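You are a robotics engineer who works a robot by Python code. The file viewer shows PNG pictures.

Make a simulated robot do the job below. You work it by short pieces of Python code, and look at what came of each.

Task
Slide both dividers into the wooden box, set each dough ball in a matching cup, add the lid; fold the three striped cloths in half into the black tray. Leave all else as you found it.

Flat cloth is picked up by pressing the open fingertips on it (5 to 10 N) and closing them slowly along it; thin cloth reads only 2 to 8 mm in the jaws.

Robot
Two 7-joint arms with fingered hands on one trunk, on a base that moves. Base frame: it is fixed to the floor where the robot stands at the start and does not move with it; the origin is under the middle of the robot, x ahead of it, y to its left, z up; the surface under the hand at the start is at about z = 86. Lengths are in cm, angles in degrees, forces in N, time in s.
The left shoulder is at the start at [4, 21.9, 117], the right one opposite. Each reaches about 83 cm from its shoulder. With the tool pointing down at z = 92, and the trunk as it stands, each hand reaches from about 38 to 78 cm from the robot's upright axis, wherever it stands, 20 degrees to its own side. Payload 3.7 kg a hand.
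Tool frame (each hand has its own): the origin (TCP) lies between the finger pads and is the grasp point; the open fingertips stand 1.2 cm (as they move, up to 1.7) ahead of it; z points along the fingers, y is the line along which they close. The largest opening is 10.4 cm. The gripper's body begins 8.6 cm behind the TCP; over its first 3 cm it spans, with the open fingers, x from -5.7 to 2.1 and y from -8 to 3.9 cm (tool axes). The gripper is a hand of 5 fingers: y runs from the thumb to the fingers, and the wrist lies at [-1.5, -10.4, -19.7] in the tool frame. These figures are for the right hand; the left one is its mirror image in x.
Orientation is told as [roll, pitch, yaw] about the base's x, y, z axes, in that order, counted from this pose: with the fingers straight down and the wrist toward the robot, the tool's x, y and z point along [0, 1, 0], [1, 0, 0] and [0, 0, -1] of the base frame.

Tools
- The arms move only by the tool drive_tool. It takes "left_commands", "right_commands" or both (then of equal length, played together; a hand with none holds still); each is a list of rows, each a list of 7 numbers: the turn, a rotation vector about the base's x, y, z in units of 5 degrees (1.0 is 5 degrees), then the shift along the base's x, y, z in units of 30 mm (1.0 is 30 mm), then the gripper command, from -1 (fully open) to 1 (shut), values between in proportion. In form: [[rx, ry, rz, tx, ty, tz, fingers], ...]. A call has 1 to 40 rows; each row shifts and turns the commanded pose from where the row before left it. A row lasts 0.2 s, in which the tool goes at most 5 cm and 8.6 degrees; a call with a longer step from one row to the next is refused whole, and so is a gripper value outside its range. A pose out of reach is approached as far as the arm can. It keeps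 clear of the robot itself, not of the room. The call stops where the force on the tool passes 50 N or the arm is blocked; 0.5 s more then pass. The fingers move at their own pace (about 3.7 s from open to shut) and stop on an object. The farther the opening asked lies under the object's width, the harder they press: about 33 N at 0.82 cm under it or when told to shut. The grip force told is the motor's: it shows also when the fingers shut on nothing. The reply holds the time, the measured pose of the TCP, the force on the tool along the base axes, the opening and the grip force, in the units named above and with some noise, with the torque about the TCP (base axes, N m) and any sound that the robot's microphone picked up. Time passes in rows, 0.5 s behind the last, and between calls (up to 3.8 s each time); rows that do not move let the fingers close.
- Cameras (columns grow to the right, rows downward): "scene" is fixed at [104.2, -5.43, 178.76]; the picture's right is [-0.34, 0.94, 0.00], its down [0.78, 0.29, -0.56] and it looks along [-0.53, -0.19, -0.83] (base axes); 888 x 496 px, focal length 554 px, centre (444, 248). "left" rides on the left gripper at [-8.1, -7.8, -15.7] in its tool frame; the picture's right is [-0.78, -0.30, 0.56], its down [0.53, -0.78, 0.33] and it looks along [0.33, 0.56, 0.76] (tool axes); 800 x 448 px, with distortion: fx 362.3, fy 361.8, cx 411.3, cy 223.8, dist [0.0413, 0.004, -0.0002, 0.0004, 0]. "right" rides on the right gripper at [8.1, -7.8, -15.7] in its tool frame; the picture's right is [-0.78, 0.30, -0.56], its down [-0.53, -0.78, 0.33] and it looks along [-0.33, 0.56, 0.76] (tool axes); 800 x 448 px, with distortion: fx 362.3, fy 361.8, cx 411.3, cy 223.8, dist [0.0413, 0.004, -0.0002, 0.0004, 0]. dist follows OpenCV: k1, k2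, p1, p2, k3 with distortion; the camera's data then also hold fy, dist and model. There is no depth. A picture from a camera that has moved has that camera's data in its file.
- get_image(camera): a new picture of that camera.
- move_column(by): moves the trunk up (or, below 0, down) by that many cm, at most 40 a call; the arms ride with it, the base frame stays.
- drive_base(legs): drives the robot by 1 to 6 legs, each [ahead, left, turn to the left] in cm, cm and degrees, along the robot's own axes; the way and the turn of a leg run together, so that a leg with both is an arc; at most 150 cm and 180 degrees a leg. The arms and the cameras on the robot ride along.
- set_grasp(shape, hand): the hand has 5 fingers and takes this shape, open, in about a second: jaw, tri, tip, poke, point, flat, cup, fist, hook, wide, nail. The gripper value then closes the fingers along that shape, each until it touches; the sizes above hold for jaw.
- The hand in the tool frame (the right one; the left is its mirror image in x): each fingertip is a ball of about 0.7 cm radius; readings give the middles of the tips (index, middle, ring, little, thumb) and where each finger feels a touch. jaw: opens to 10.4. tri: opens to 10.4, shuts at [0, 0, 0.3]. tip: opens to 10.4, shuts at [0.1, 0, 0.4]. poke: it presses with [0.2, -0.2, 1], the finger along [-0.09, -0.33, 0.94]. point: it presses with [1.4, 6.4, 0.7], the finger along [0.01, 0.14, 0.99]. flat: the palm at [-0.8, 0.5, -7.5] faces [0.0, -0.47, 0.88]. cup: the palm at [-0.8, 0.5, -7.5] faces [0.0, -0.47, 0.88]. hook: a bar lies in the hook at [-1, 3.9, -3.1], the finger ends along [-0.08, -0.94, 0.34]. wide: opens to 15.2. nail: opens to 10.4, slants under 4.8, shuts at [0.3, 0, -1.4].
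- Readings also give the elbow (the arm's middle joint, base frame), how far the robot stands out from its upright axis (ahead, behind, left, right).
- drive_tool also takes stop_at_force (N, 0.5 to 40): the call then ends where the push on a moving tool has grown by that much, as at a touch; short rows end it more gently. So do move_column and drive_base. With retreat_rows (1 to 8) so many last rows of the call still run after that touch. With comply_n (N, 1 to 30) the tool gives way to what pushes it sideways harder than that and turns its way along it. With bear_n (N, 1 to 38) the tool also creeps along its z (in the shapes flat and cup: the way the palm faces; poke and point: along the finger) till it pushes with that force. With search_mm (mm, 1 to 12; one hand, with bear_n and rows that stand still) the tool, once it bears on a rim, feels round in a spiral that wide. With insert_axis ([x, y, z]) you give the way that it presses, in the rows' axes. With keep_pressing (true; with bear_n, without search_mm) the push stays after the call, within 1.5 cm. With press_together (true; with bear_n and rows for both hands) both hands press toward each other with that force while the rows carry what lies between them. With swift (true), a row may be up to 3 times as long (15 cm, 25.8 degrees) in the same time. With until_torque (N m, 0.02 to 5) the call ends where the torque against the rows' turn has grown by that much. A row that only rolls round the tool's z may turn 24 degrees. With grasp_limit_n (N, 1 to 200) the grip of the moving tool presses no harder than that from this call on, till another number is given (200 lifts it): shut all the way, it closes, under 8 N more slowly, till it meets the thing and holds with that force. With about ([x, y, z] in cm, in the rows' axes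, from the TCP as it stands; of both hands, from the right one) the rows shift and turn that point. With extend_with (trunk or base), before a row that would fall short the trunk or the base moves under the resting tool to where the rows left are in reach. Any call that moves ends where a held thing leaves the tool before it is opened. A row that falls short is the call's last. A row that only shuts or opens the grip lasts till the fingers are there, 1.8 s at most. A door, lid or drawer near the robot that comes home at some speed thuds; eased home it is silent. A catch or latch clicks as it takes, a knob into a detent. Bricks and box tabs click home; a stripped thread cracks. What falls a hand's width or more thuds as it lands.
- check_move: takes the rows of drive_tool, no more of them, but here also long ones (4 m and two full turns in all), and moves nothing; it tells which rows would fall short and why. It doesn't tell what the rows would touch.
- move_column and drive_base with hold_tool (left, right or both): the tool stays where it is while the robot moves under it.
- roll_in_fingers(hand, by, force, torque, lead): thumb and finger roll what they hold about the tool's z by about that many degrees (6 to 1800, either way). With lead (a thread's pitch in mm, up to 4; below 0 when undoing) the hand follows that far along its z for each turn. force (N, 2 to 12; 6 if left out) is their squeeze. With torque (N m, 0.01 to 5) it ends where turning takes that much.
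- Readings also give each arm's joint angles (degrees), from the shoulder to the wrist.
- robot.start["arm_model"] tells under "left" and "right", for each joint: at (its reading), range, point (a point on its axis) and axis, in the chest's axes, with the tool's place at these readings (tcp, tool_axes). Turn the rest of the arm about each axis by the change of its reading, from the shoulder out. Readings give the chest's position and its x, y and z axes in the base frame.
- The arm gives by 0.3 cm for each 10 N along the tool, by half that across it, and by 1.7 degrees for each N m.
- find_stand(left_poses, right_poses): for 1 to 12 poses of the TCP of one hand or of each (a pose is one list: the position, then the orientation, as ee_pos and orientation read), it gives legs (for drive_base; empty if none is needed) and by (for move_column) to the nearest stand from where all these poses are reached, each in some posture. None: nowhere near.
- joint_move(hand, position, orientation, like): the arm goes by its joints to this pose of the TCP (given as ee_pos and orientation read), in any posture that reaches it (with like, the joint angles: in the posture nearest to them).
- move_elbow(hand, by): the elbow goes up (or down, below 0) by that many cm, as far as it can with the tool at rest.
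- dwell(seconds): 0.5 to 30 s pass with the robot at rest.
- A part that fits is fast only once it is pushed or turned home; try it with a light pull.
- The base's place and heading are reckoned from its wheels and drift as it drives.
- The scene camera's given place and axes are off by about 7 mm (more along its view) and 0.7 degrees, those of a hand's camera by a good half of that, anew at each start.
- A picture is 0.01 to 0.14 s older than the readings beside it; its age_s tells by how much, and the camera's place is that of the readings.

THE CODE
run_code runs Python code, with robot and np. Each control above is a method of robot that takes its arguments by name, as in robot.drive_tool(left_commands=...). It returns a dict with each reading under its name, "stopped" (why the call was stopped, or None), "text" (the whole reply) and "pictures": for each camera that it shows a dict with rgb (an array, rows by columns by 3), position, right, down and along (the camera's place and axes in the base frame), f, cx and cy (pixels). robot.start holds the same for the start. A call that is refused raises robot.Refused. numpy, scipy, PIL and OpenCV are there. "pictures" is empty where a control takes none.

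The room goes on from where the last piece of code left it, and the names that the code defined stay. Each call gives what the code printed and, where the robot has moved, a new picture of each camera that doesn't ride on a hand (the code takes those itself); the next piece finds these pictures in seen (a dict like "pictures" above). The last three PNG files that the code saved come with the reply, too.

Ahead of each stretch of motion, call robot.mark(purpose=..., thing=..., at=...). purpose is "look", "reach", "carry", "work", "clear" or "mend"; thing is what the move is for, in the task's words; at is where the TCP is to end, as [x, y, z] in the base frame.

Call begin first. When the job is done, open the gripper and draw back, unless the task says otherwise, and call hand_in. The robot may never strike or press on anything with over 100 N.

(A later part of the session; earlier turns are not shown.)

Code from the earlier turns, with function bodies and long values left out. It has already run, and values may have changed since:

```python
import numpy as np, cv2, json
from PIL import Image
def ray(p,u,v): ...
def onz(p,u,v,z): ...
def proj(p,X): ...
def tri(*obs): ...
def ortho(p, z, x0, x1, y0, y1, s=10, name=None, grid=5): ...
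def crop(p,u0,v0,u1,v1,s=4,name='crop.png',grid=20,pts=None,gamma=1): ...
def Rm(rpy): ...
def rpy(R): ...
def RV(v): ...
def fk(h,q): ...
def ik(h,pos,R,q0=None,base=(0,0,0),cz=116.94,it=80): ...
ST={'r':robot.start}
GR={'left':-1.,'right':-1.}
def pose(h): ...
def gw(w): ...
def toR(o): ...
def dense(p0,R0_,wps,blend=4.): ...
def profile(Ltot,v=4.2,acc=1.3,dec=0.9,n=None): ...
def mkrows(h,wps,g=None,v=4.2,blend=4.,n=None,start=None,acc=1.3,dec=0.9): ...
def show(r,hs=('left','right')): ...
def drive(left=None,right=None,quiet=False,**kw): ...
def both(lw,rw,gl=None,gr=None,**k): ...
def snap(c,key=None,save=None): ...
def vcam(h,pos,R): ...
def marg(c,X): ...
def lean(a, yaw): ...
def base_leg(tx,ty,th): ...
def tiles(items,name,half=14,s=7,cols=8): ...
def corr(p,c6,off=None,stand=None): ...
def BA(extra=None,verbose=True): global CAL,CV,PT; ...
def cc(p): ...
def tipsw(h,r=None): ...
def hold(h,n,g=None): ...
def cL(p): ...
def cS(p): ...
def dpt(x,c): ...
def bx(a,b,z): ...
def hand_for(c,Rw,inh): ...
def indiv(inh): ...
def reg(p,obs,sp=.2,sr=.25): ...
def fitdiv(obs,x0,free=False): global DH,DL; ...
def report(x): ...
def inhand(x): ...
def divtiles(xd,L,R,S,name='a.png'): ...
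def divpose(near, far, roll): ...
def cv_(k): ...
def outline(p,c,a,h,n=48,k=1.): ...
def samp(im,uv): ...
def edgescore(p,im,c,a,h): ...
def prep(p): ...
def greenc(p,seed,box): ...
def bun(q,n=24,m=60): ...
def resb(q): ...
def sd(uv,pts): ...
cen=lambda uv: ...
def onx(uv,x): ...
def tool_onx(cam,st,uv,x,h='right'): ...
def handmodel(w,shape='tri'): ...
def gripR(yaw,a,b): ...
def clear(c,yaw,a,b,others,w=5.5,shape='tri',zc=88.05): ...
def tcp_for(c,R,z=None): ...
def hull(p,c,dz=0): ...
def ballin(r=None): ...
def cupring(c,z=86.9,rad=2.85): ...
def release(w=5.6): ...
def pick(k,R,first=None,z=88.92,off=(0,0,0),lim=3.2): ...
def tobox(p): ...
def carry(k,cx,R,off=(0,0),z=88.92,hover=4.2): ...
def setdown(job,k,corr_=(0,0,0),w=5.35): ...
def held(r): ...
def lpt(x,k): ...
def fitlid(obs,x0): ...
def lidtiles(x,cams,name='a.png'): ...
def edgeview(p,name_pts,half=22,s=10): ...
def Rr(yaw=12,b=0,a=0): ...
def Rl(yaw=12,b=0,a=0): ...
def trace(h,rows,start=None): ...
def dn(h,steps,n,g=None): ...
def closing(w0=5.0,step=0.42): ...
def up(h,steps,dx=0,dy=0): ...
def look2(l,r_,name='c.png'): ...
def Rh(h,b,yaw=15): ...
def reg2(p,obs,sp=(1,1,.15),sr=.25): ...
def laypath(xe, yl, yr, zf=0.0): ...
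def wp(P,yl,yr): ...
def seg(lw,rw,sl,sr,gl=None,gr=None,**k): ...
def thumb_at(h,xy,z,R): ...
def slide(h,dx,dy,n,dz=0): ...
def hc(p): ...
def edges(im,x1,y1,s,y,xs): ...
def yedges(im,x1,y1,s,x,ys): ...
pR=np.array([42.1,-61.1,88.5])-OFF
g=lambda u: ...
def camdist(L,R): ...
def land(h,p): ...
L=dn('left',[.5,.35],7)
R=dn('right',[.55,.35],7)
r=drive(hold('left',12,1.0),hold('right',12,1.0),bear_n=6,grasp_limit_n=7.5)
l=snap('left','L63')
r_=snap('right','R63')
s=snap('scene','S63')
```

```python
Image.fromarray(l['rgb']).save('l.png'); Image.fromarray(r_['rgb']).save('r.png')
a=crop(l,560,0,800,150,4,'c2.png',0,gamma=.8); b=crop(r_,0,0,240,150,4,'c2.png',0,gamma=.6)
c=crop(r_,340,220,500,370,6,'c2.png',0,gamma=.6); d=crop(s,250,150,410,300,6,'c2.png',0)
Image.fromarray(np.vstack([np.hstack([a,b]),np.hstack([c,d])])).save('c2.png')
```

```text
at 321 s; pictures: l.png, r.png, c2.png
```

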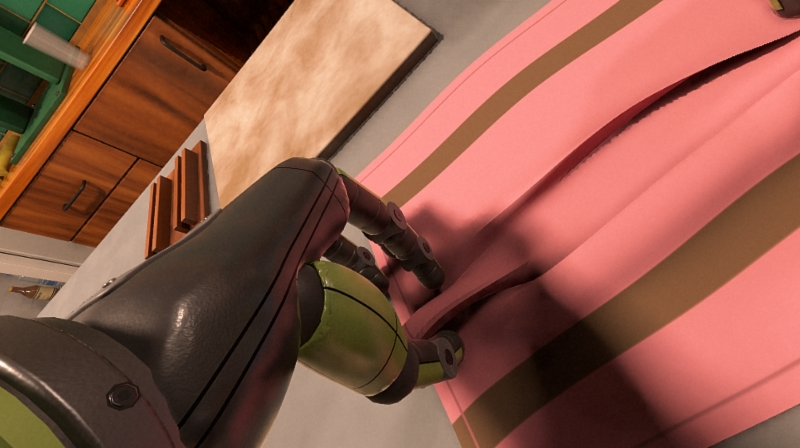

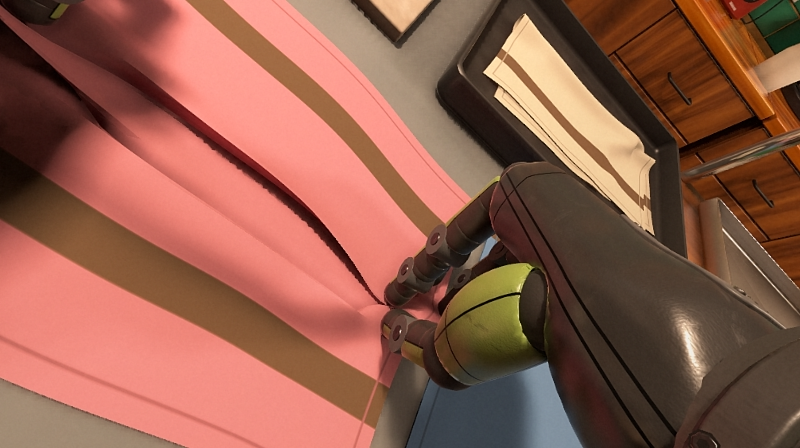

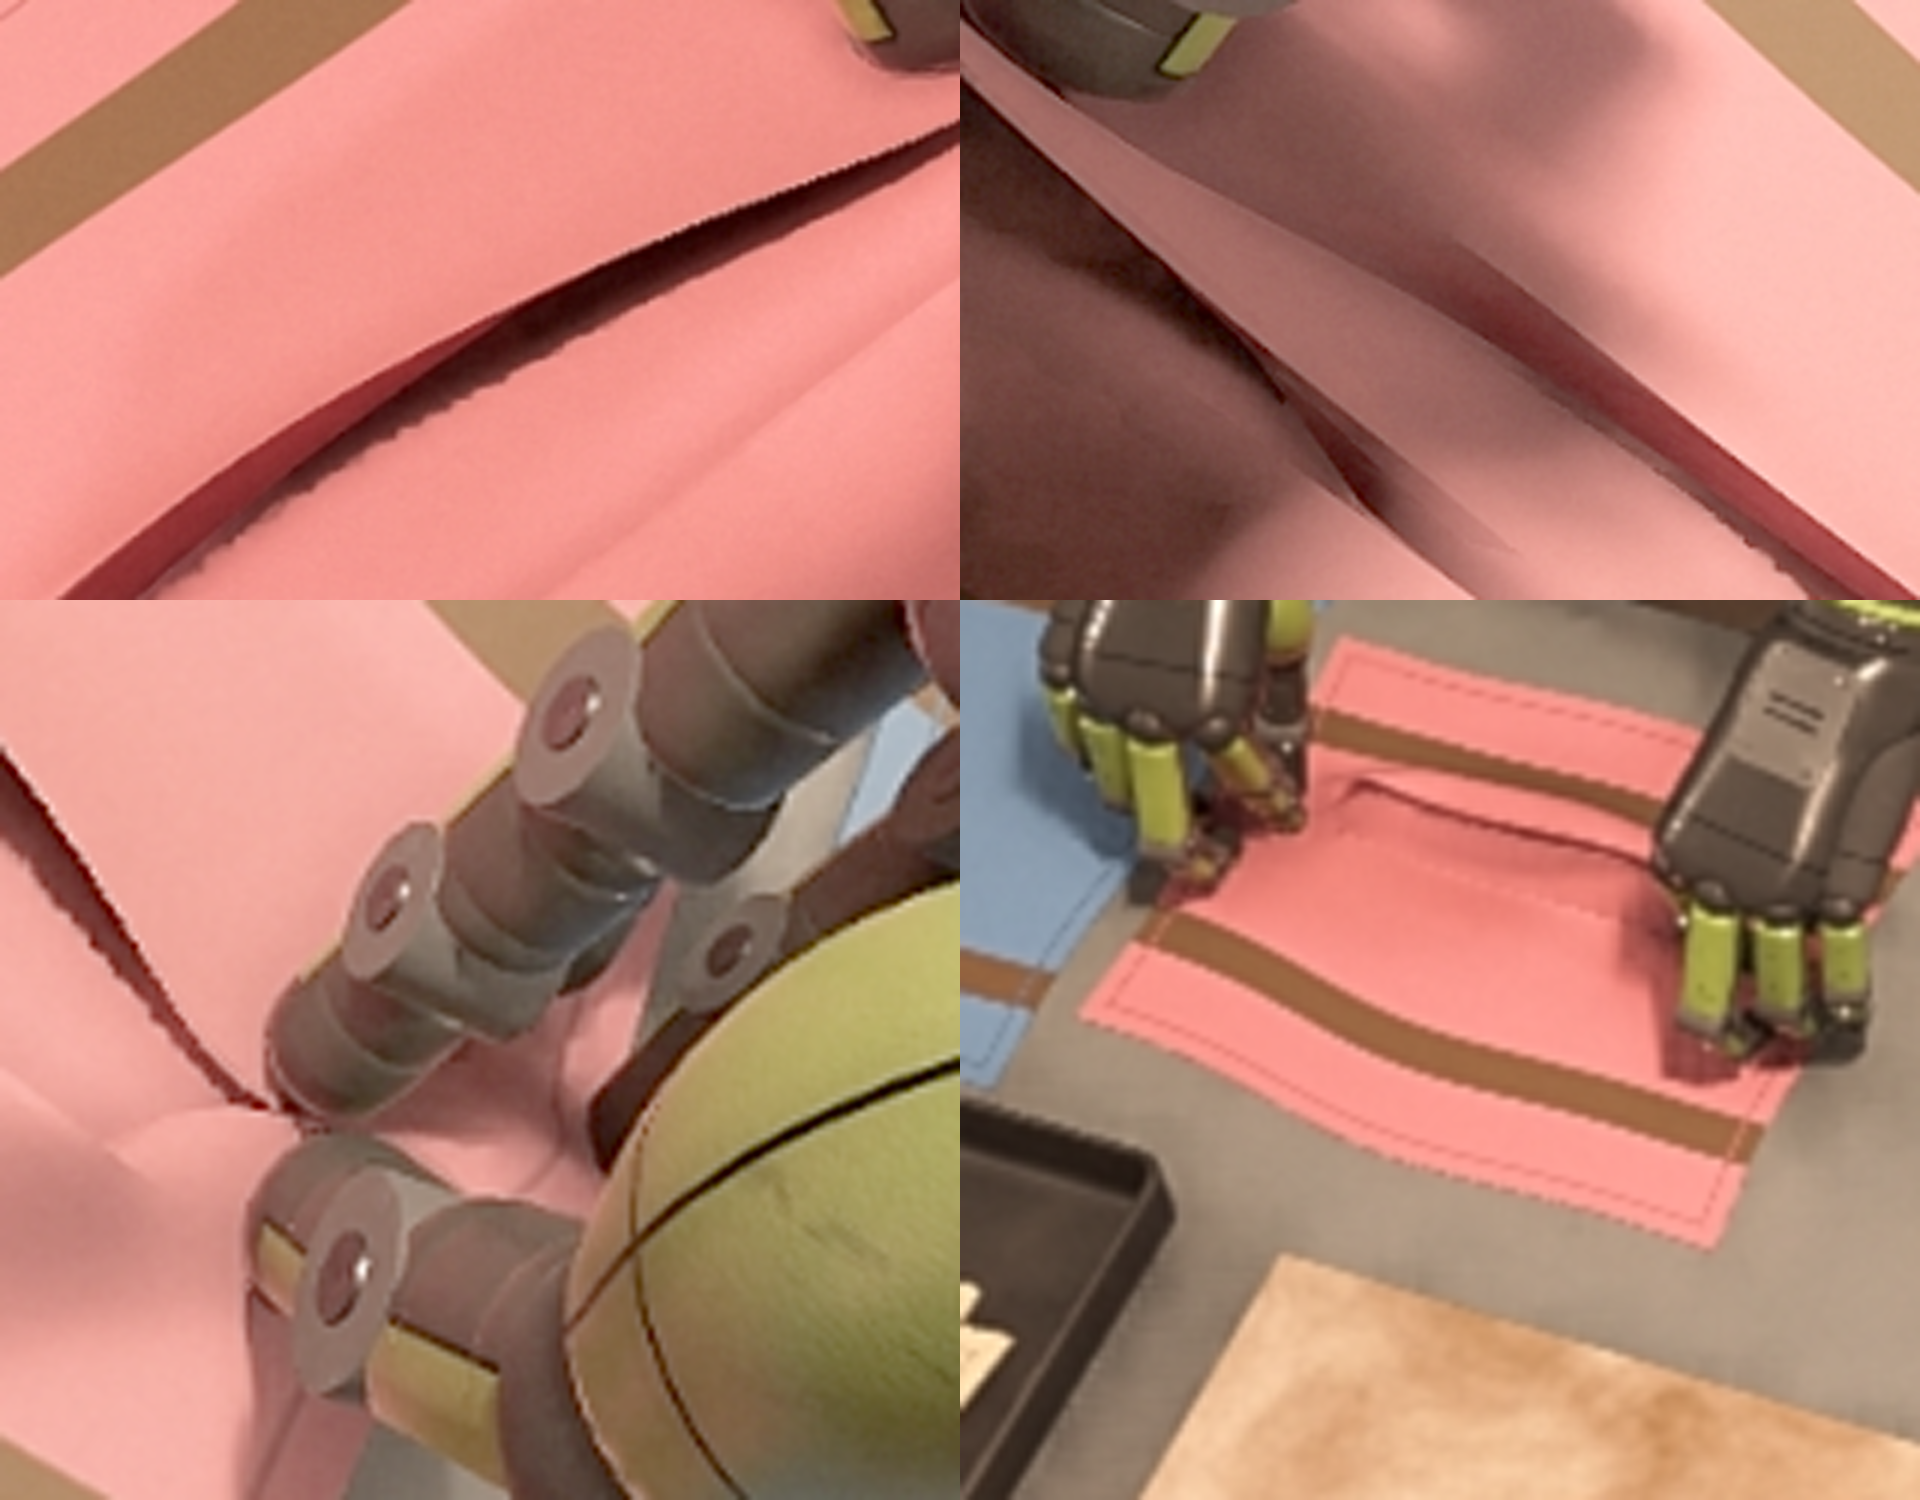

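```python
robot.mark(purpose='mend',thing='pink striped cloth',at=[41.9,-59.8,87.1])
r=drive(hold('left',5,gw(6.0)),hold('right',5,gw(3.8)),bear_n=4)
print(r['left_fingertips'],r['right_fingertips'])
l=snap('left','L64'); r_=snap('right','R64'); look2(l,r_)
s=snap('scene','S64'); ortho(cS(s),85.65,24,60,-70,-32,20,'o.png',5);
```

```text
t=323.2 stopped=None base=[3.17, -63.38, -0.1] cz=121.89
 left: [42.34, -39.84, 87.14] [-0.1, 0.0, -9.8] F=[-0.2, -0.4, 3.7] M=[0.0, 0.07, 0.0] gap=5.04 gf=2.7 q=[22, 64, -47, 130, 29, -65, 52] el=[14.3, -13.41, 108.19]
 right: [42.01, -59.91, 87.07] [0.0, -0.2, 6.3] F=[1.2, 0.2, 3.9] M=[0.02, 0.06, 0.05] gap=3.37 gf=1.3 q=[52, 16, -84, 115, 17, -96, 82] el=[31.7, -91.81, 102.82]
 left_mean force: [-0.22, -0.38, 4.54]
 right_mean force: [1.33, 0.14, 4.77]
[[-0.67, 3.38, 0.41], [1.11, 3.3, 0.38], [2.64, 3.07, 0.0], [4.22, 3.34, -1.28], [0.0, -3.1, 0.31]] [[0.54, 2.88, 0.3], [-1.13, 2.2, 0.28], [-2.68, 2.04, 0.03], [-4.26, 2.35, -1.33], [0.03, -1.67, 0.2]]
at 323 s; pictures: scene, c.png, o.png
```

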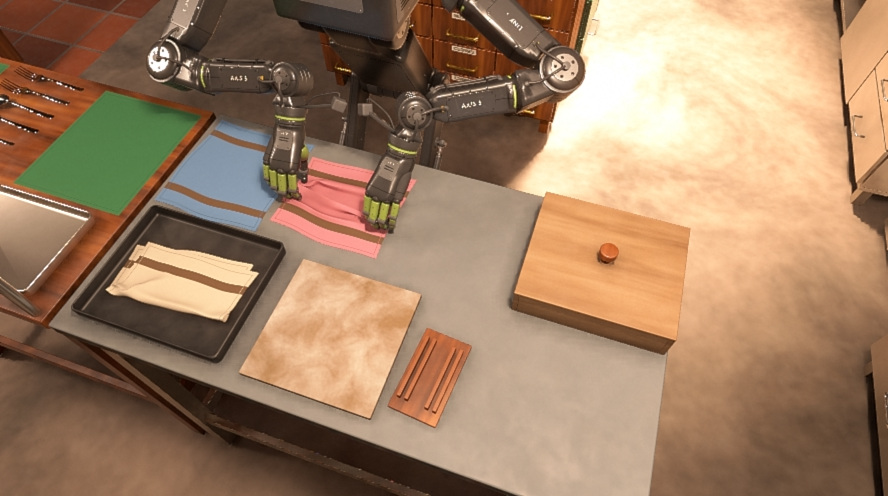

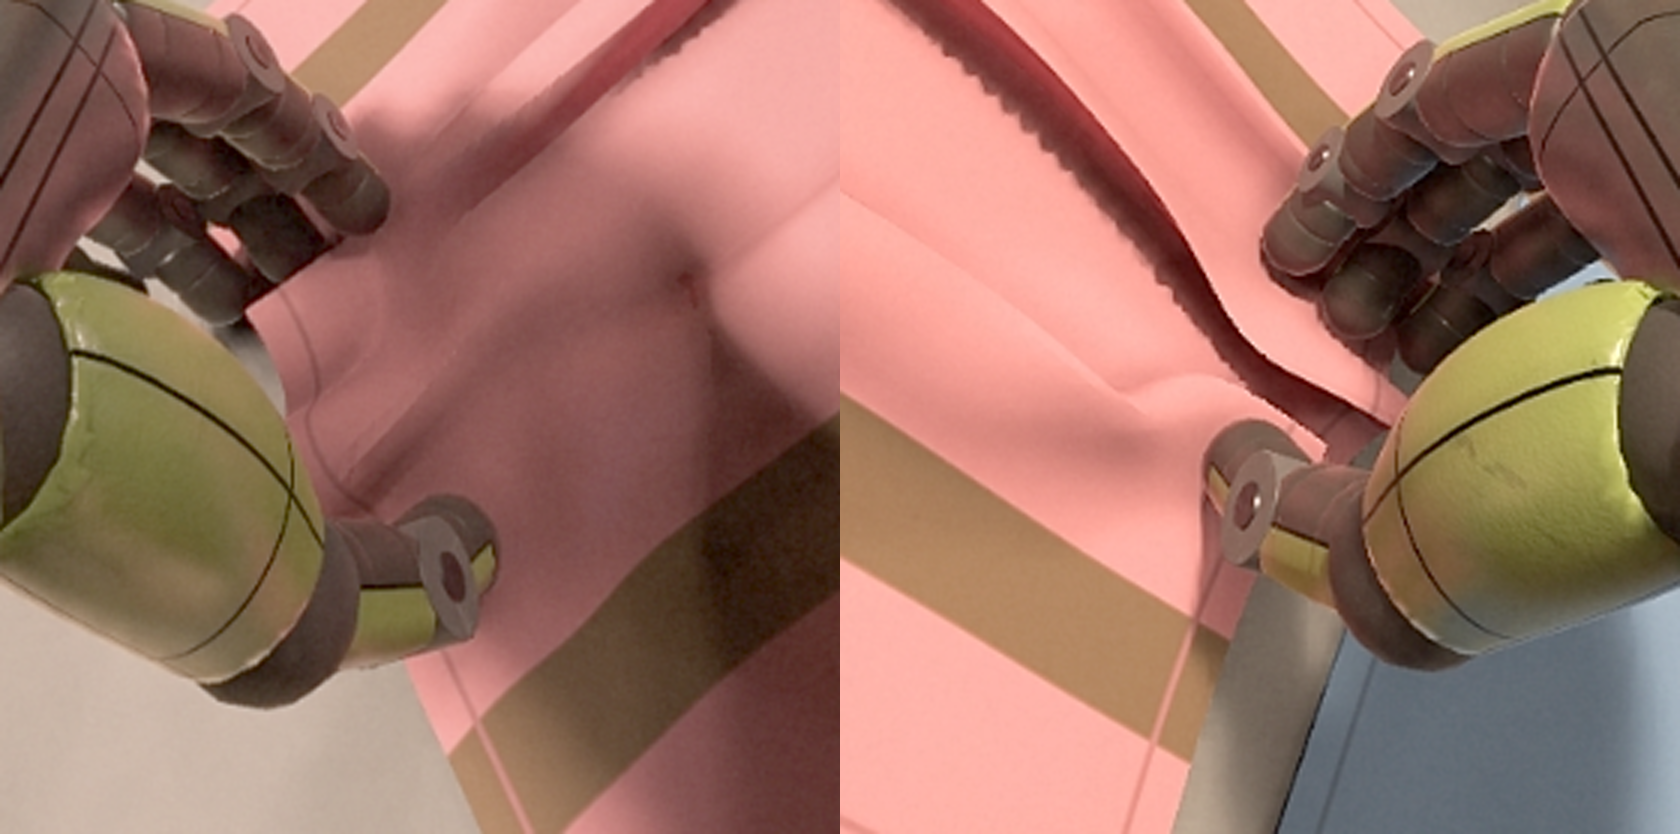

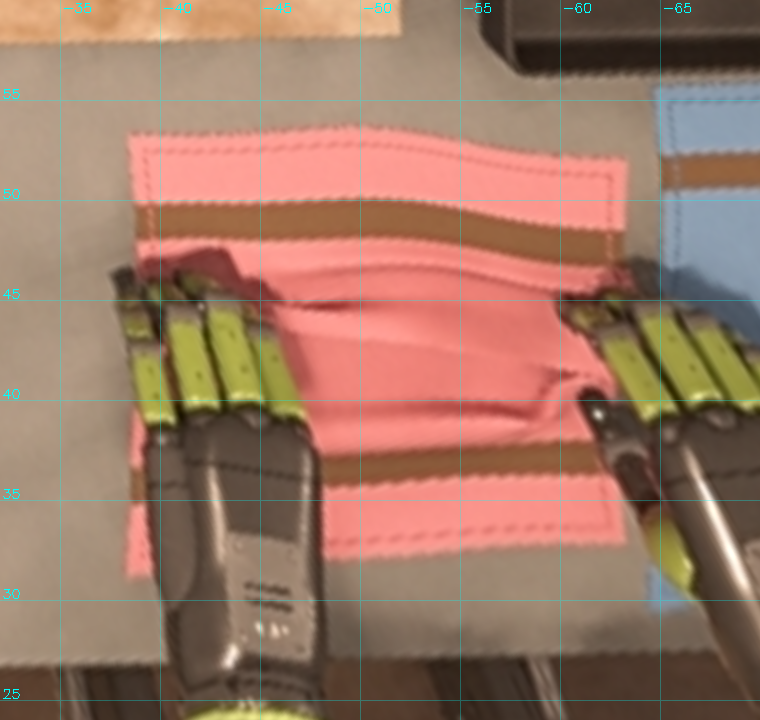

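```python
r=drive(hold('left',4,gw(9.0)),hold('right',4,gw(9.0)),bear_n=5)
print(r['left_fingertips'],r['right_fingertips'])
l=snap('left','L65'); r_=snap('right','R65'); look2(l,r_)
s=snap('scene','S65'); ortho(cS(s),85.65,24,60,-70,-32,20,'o.png',5);
```

```text
t=325.1 stopped=None base=[3.17, -63.38, -0.1] cz=121.91
 left: [42.27, -39.85, 87.11] [-0.1, 0.0, -9.8] F=[-1.3, -0.1, 6.4] M=[0.05, 0.14, 0.03] gap=9.13 gf=6.5 q=[22, 64, -47, 130, 29, -65, 52] el=[14.29, -13.5, 108.2]
 right: [41.98, -59.93, 87.11] [0.0, 0.1, 6.2] F=[-0.3, 0.0, 6.6] M=[-0.01, 0.04, 0.04] gap=9.07 gf=6.1 q=[52, 16, -83, 114, 17, -96, 82] el=[31.7, -91.71, 102.79]
 left_mean force: [-1.19, 0.26, 4.58]
 right_mean force: [-0.75, 0.0, 4.73]
[[-0.61, 4.5, 0.55], [1.1, 5.21, 0.36], [2.61, 4.58, 0.03], [4.3, 4.78, -1.44], [0.0, -5.02, 0.44]] [[0.58, 4.7, 0.49], [-1.11, 5.51, 0.35], [-2.65, 4.81, 0.06], [-4.3, 4.84, -1.53], [0.09, -4.73, 0.4]]
at 325 s; pictures: scene, c.png, o.png
```

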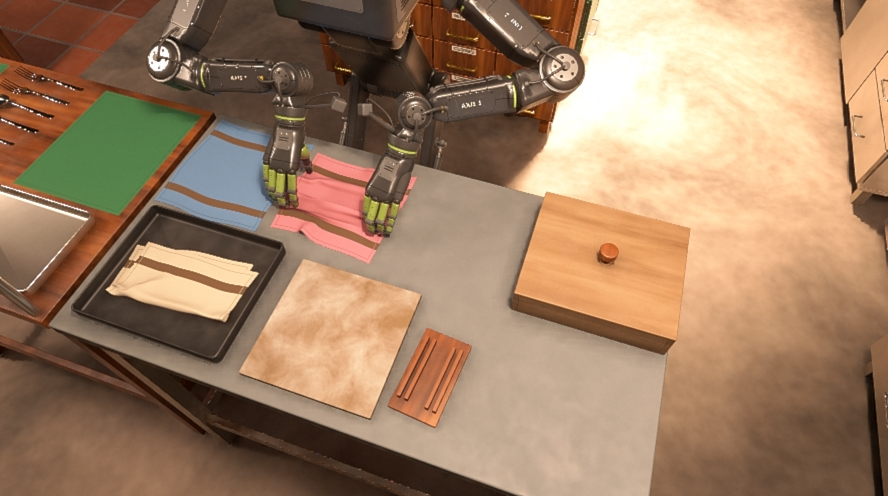

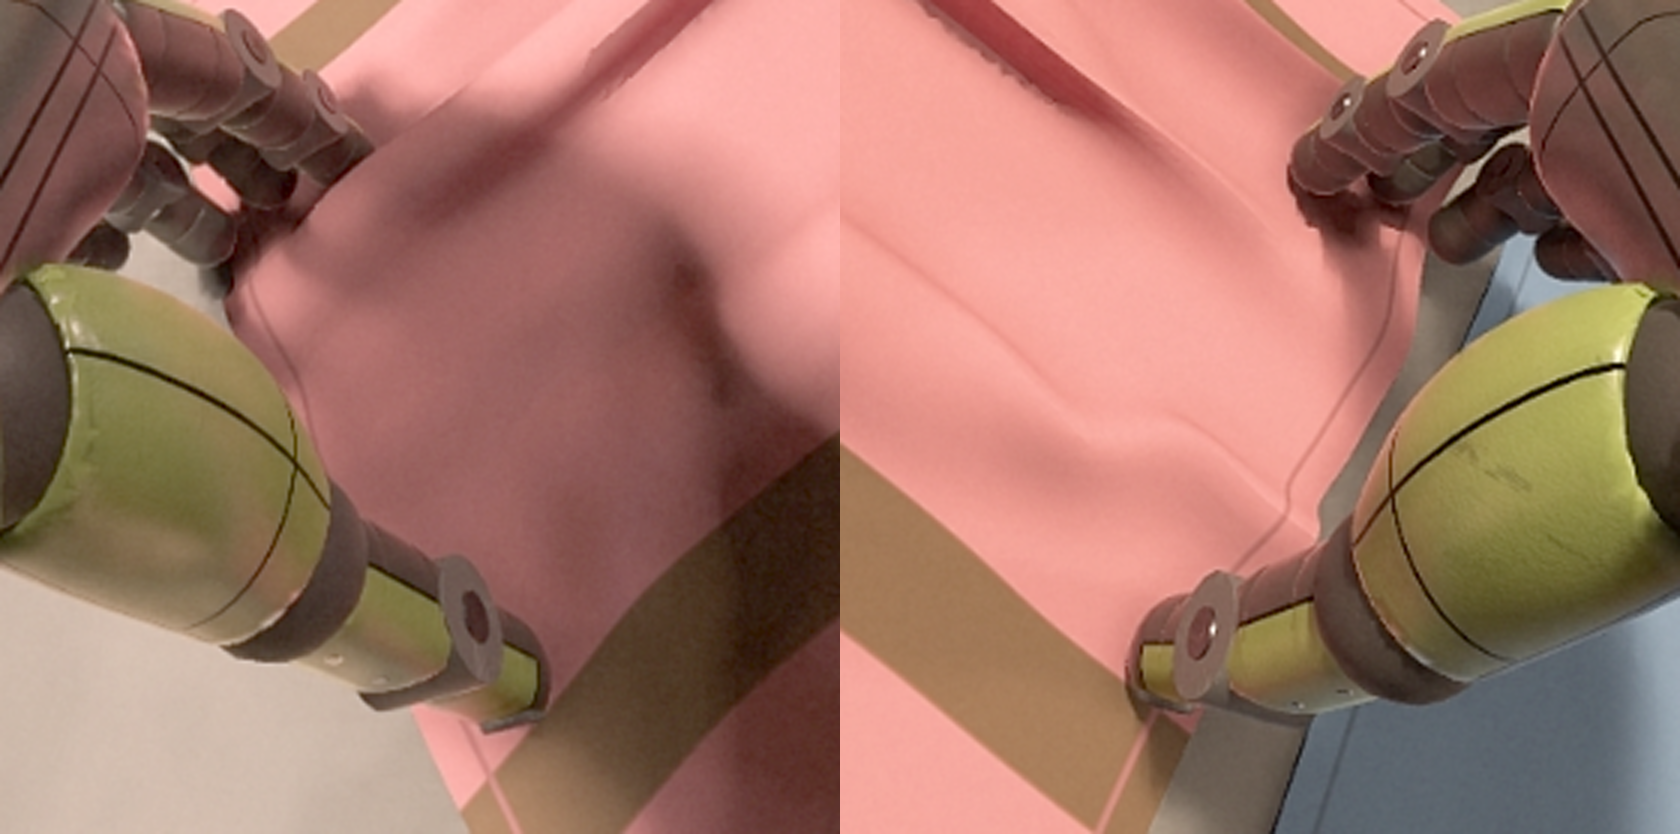

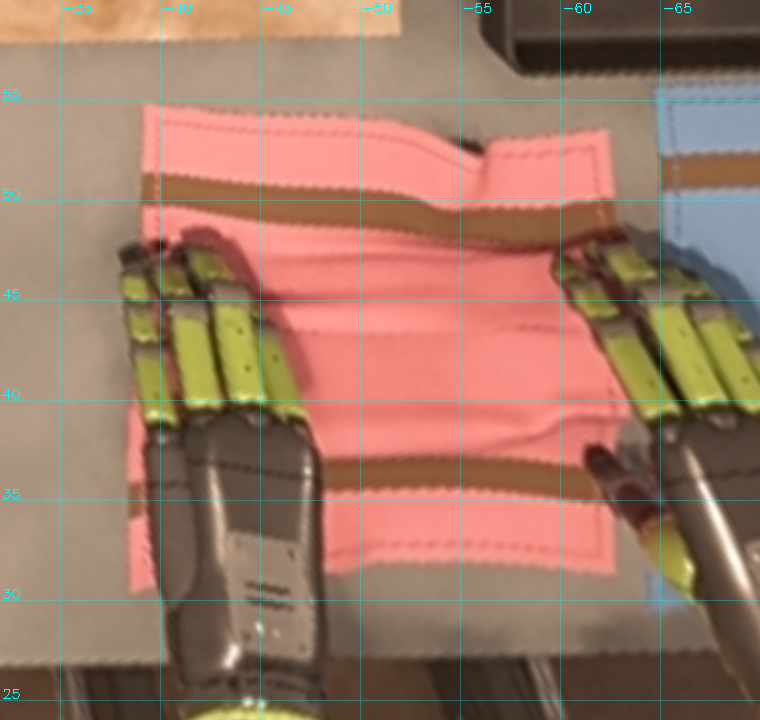

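```python
pl,Rl_=pose('left'); pr,Rr_=pose('right')
L=mkrows('left',[(pl+[0.2,0,1.2],None),(pl+[0.9,-0.3,1.9],None)],g=lambda u:gw(9) if u<.45 else gw(4.6),n=5,blend=.5)+hold('left',4,gw(4.6))
R=mkrows('right',[(pr+[0.2,0,1.2],None),(pr+[1.2,0.1,1.9],None)],g=lambda u:gw(9) if u<.45 else gw(4.6),n=5,blend=.5)+hold('right',4,gw(4.6))
r=drive(L,R)
l=snap('left','L66','l.png'); r_=snap('right','R66','r.png'); s=snap('scene','S66')
A=[ortho(cc(l),85.65,28,58,-52,-33,24,None,5),ortho(cc(r_),85.65,28,58,-66,-47,24,None,5),ortho(cS(s),85.65,28,58,-68,-35,24,None,5)]
Image.fromarray(np.hstack(A)).save('o.png')
```

```text
t=326.5 stopped=stopped in row 4 (left hand): the held thing left the tool; the commanded pose is now the measured one base=[3.17, -63.38, -0.1] cz=121.88
 left: [42.92, -40.0, 88.54] [-0.1, 0.0, -9.8] F=[-0.2, 0.2, 0.0] M=[-0.03, -0.02, 0.01] gap=6.66 gf=0.1 q=[24, 63, -46, 131, 31, -67, 52] el=[14.9, -13.5, 108.41]
 right: [42.82, -59.83, 88.51] [0.0, 0.3, 6.2] F=[0.0, -0.3, 0.5] M=[0.03, 0.04, 0.04] gap=5.97 gf=0.1 q=[53, 15, -81, 114, 19, -98, 80] el=[32.3, -91.5, 103.4]
at 327 s; pictures: scene, l.png, r.png, o.png
```

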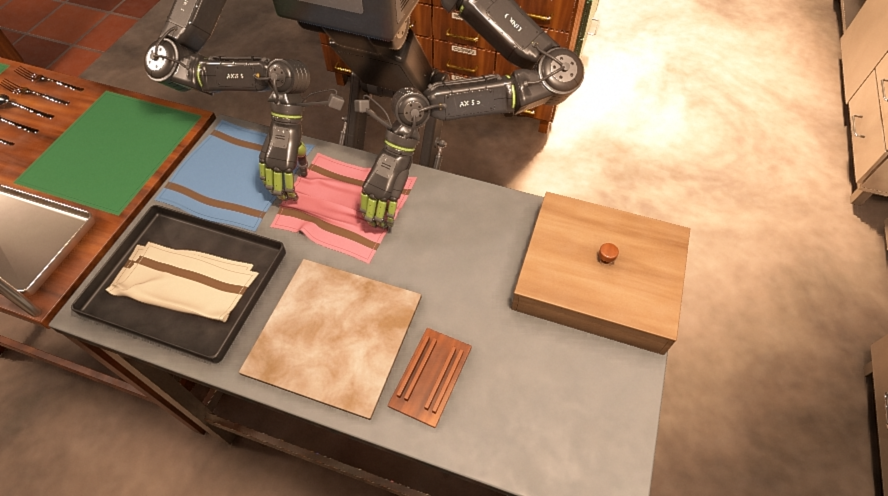

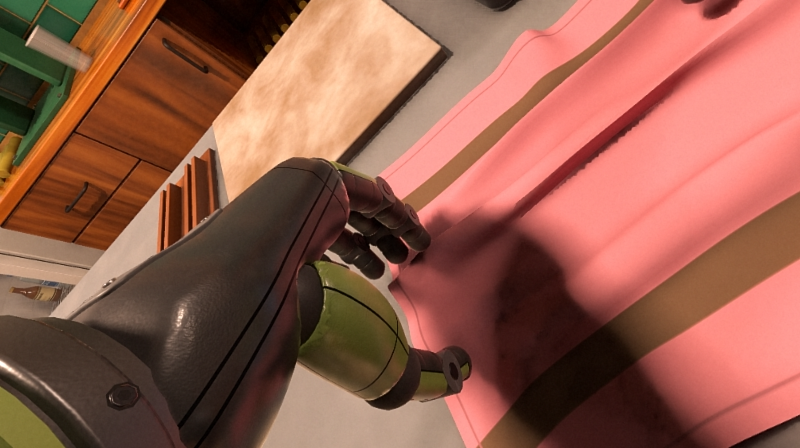

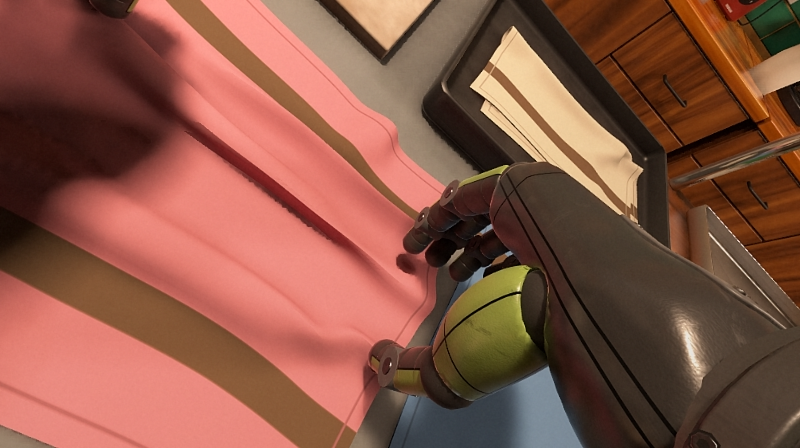

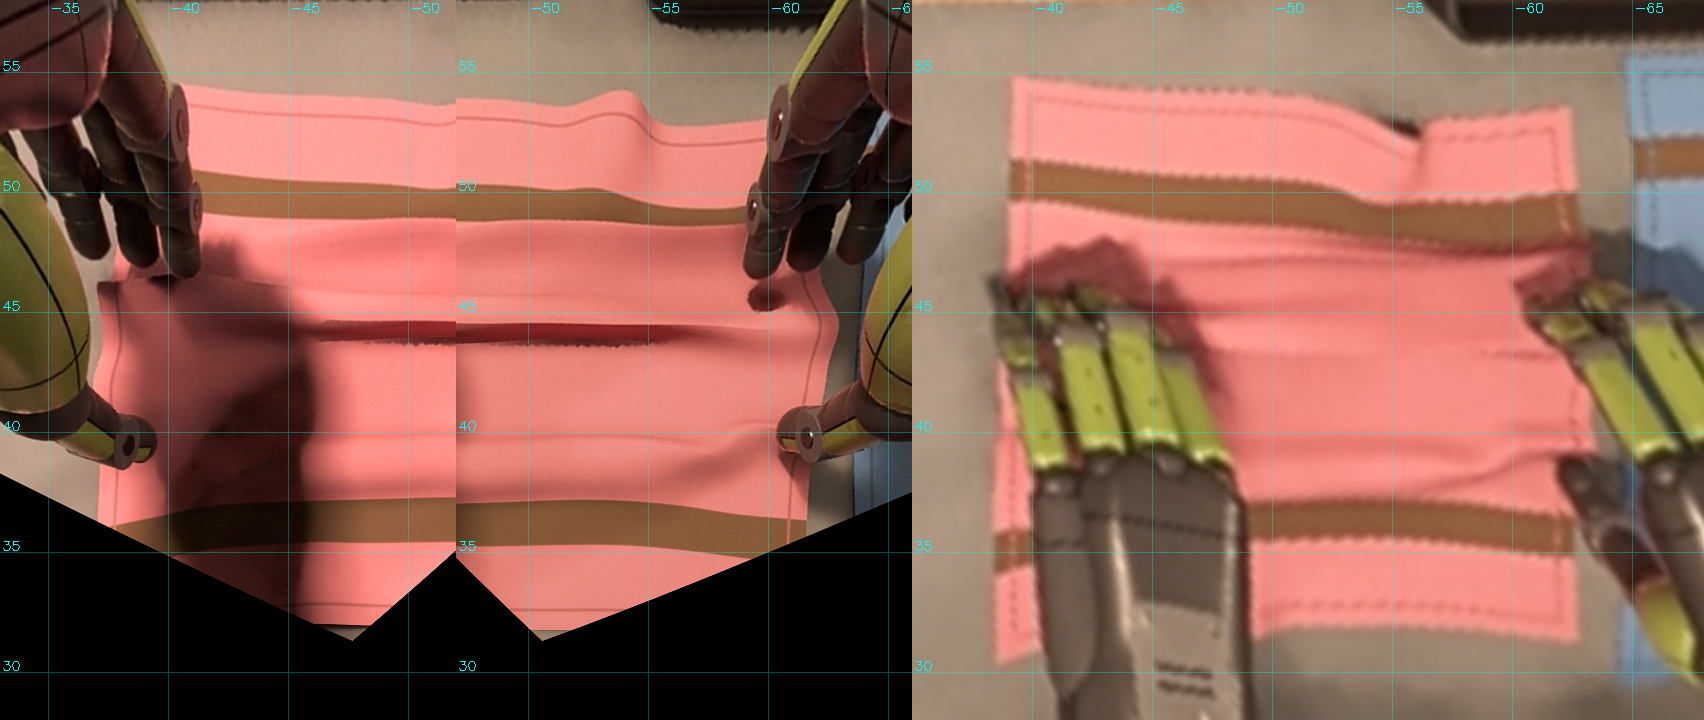

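```python
robot.mark(purpose='reach',thing='pink striped cloth',at=[43.0,-59.85,87.1])
L,R=both([([43.2,-39.85,87.7],Rh('left',0.0,10))],[([42.95,-59.9,87.7],Rh('right',0.2,6))],gl=gw(4.4),gr=gw(4.4),v=.3,acc=.2,dec=.15)
r=drive(L,R)
r=drive(dn('left',[.25,.15],6),dn('right',[.25,.15],6),bear_n=4.5,grasp_limit_n=7.9)
print(r['left_fingertips'],r['right_fingertips'])
l=snap('left','L67'); r_=snap('right','R67'); look2(l,r_)
```

```text
t=328.4 stopped=None base=[3.17, -63.38, -0.1] cz=121.88
 left: [43.13, -39.87, 87.72] [-0.1, 0.0, -9.8] F=[-0.5, -0.1, 0.5] M=[0.0, -0.05, 0.02] gap=4.45 gf=0.1 q=[24, 63, -47, 129, 30, -66, 51] el=[14.81, -13.59, 108.11]
 right: [42.96, -59.88, 87.68] [0.0, 0.3, 6.2] F=[0.1, -0.1, 0.7] M=[0.0, 0.06, 0.03] gap=4.42 gf=0.0 q=[52, 16, -82, 114, 18, -96, 80] el=[32.0, -91.6, 103.1]
t=329.8 stopped=None base=[3.17, -63.38, -0.1] cz=121.88
 left: [43.19, -39.89, 87.16] [-0.1, -0.3, -9.8] F=[-0.8, 0.6, 4.8] M=[-0.04, -0.06, 0.05] gap=4.49 gf=0.1 q=[23, 63, -47, 129, 29, -65, 51] el=[14.71, -13.7, 107.82]
 right: [42.95, -59.96, 87.12] [0.0, 0.2, 6.1] F=[0.3, -1.4, 5.2] M=[0.0, 0.08, 0.03] gap=4.43 gf=0.1 q=[52, 16, -82, 113, 18, -95, 80] el=[31.81, -91.69, 102.9]
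 left_mean force: [-0.31, 0.42, 3.86]
 right_mean force: [0.43, -1.15, 5.1]
[[-0.58, 2.93, 0.4], [1.06, 2.93, 0.39], [2.7, 2.99, 0.03], [4.33, 3.15, -1.16], [0.02, -3.05, 0.31]] [[0.63, 2.91, 0.38], [-1.06, 2.82, 0.35], [-2.68, 2.97, 0.0], [-4.34, 3.2, -1.15], [-0.02, -2.95, 0.35]]
at 330 s; pictures: scene, c.png
```

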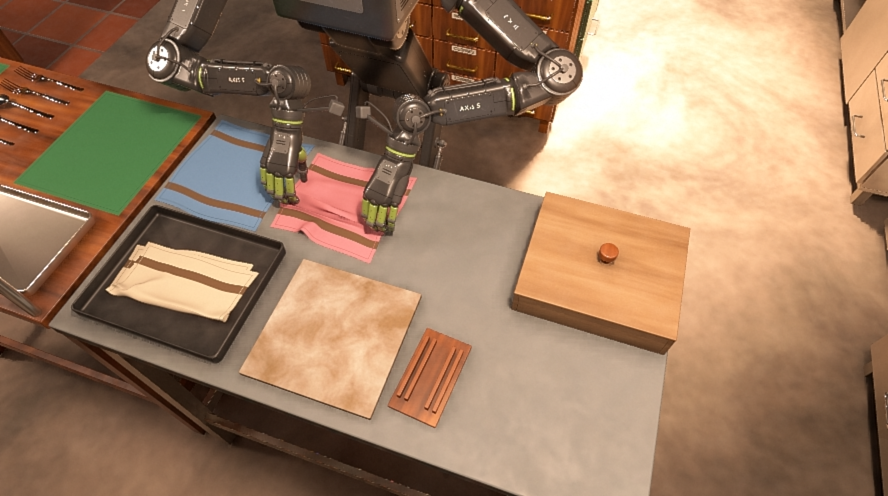

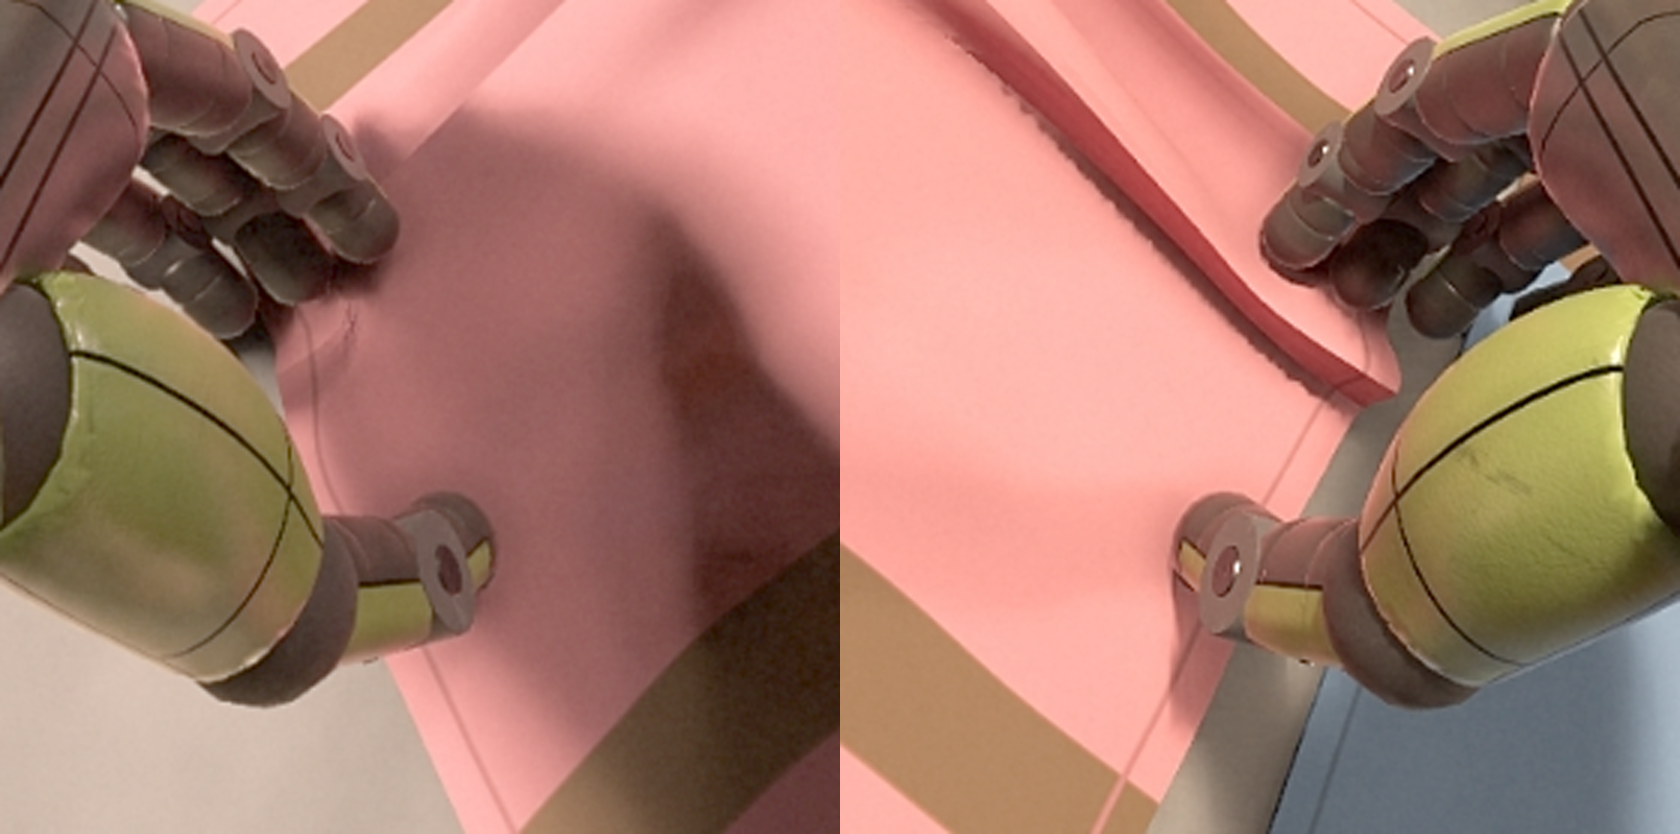

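```python
print(ST['r']['time'],GR)
r=drive(hold('left',8,1.0),hold('right',8,1.0),bear_n=4.2,grasp_limit_n=7.9)
print(r['left_fingertips'],r['right_fingertips'])
l=snap('left','L68'); r_=snap('right','R68'); look2(l,r_)
s=snap('scene','S68'); ortho(cS(s),85.65,24,60,-70,-32,20,'o.png',5);
```

```text
329.8 {'left': 0.15384615384615385, 'right': 0.15384615384615385}
t=334.4 stopped=None base=[3.17, -63.38, -0.1] cz=121.88
 left: [43.22, -39.94, 87.21] [-0.2, -0.1, -9.8] F=[-0.2, -1.0, 4.5] M=[-0.03, -0.01, 0.01] gap=0.0 gf=7.3 q=[23, 62, -47, 129, 30, -65, 51] el=[14.7, -13.8, 107.79]
 right: [42.98, -59.91, 87.11] [0.0, 0.2, 6.2] F=[2.4, 0.0, 4.7] M=[0.0, 0.04, 0.06] gap=0.07 gf=7.9 q=[52, 16, -82, 113, 17, -95, 80] el=[31.81, -91.69, 102.9]
 left_mean force: [0.2, -0.78, 4.36]
 right_mean force: [1.8, 0.39, 4.09]
[[-0.57, 0.53, 0.53], [1.1, 1.27, 0.27], [2.79, 0.16, 0.05], [4.23, 0.35, -1.33], [0.07, -0.79, 0.43]] [[0.66, 0.11, 0.29], [-1.11, 0.1, 0.39], [-2.74, 0.02, 0.0], [-4.3, 0.14, -1.18], [0.18, -1.45, 0.24]]
at 334 s; pictures: scene, c.png, o.png
```

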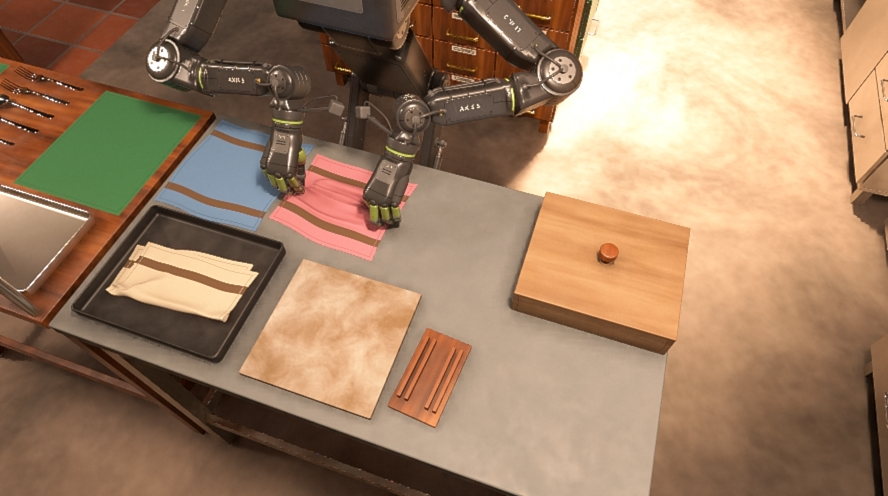

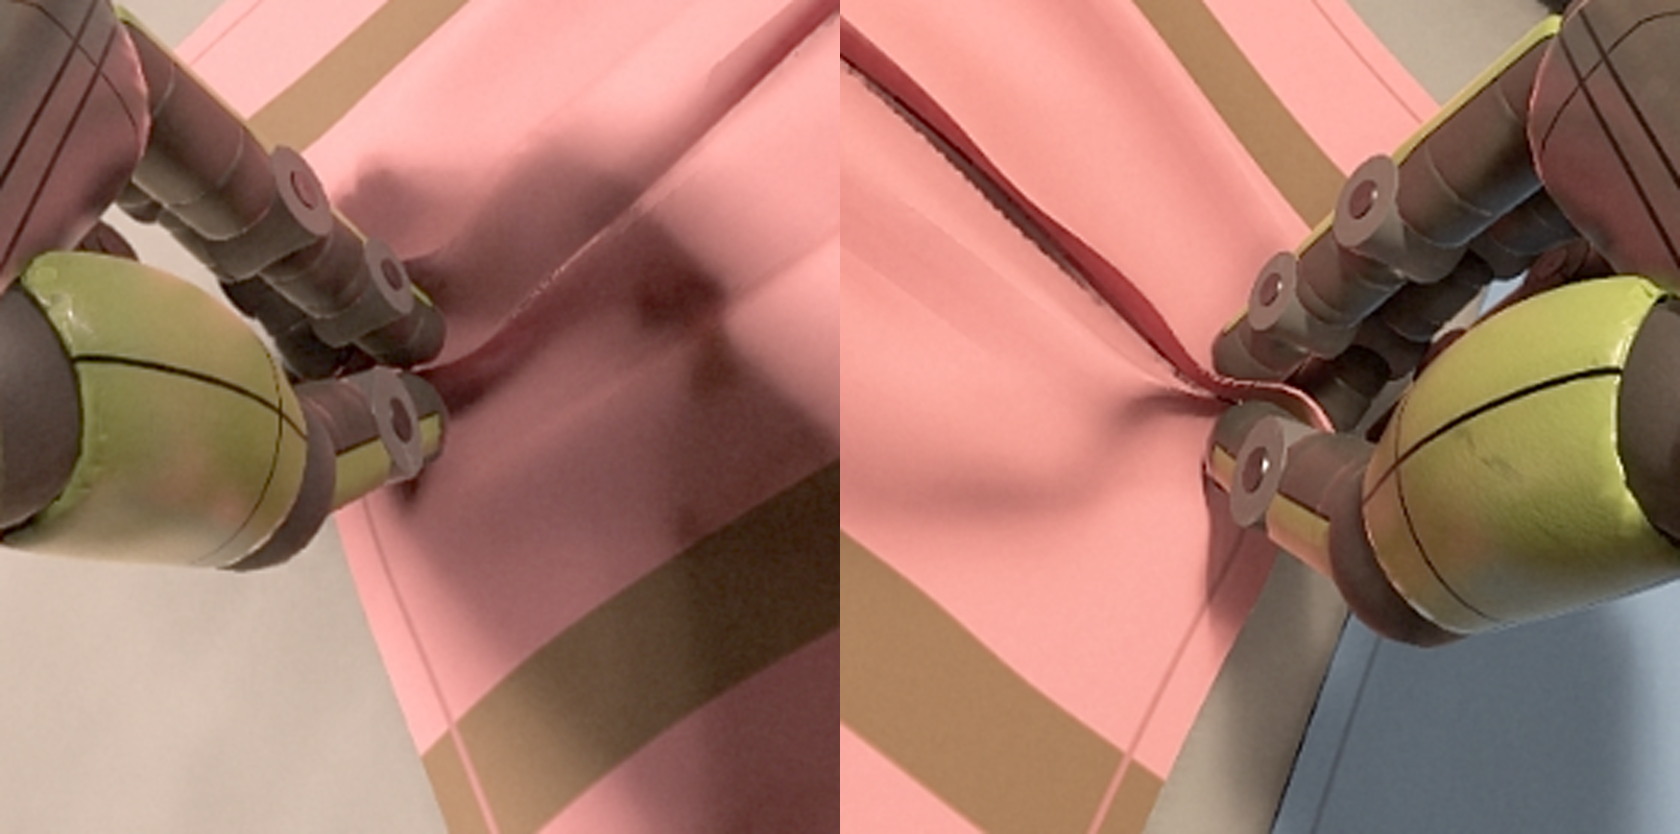

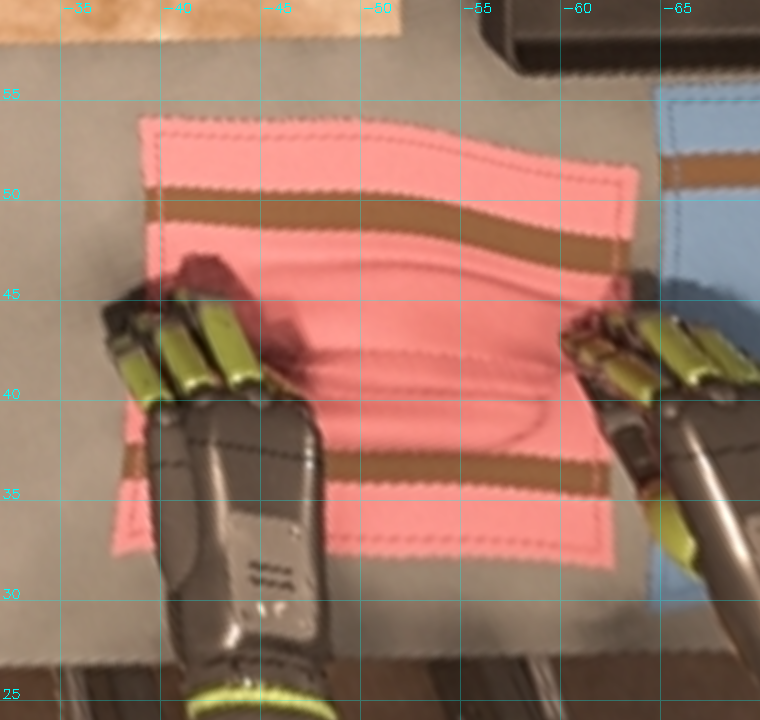

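```python
robot.mark(purpose='work',thing='pink striped cloth',at=[44.0,-59.9,93.0])
st=[.3,.6,.8,1.0,1.2,1.2,.9]
Lr=up('left',st,dx=.3); Rr_=up('right',st,dx=1.0)
for rows in (Lr,Rr_):
    for i in range(2,7): rows[i][1]=-0.8/5
r=drive(Lr,Rr_)
print(r['left_fingertips'],r['right_fingertips'])
l=snap('left','L69','l.png'); r_=snap('right','R69','r.png')
```

```text
t=336.3 stopped=None base=[3.17, -63.38, -0.1] cz=121.88
 left: [43.45, -39.9, 93.04] [0.4, -3.9, -10.1] F=[-0.1, -1.4, -0.2] M=[0.02, -0.01, 0.04] gap=0.0 gf=7.8 q=[27, 66, -43, 135, 34, -69, 52] el=[14.88, -12.78, 109.89]
 right: [43.94, -59.92, 92.95] [-0.6, -3.5, 6.2] F=[0.0, 0.8, 0.6] M=[0.04, 0.06, 0.04] gap=0.04 gf=7.8 q=[56, 14, -78, 118, 19, -102, 78] el=[33.3, -91.0, 104.8]
[[-0.57, 0.53, 0.53], [1.1, 1.27, 0.27], [2.79, 0.16, 0.05], [4.23, 0.35, -1.33], [0.07, -0.79, 0.43]] [[0.66, 0.11, 0.29], [-1.09, 0.02, 0.33], [-2.74, 0.02, 0.0], [-4.3, 0.14, -1.18], [0.18, -1.45, 0.24]]
at 336 s; pictures: scene, l.png, r.png
```

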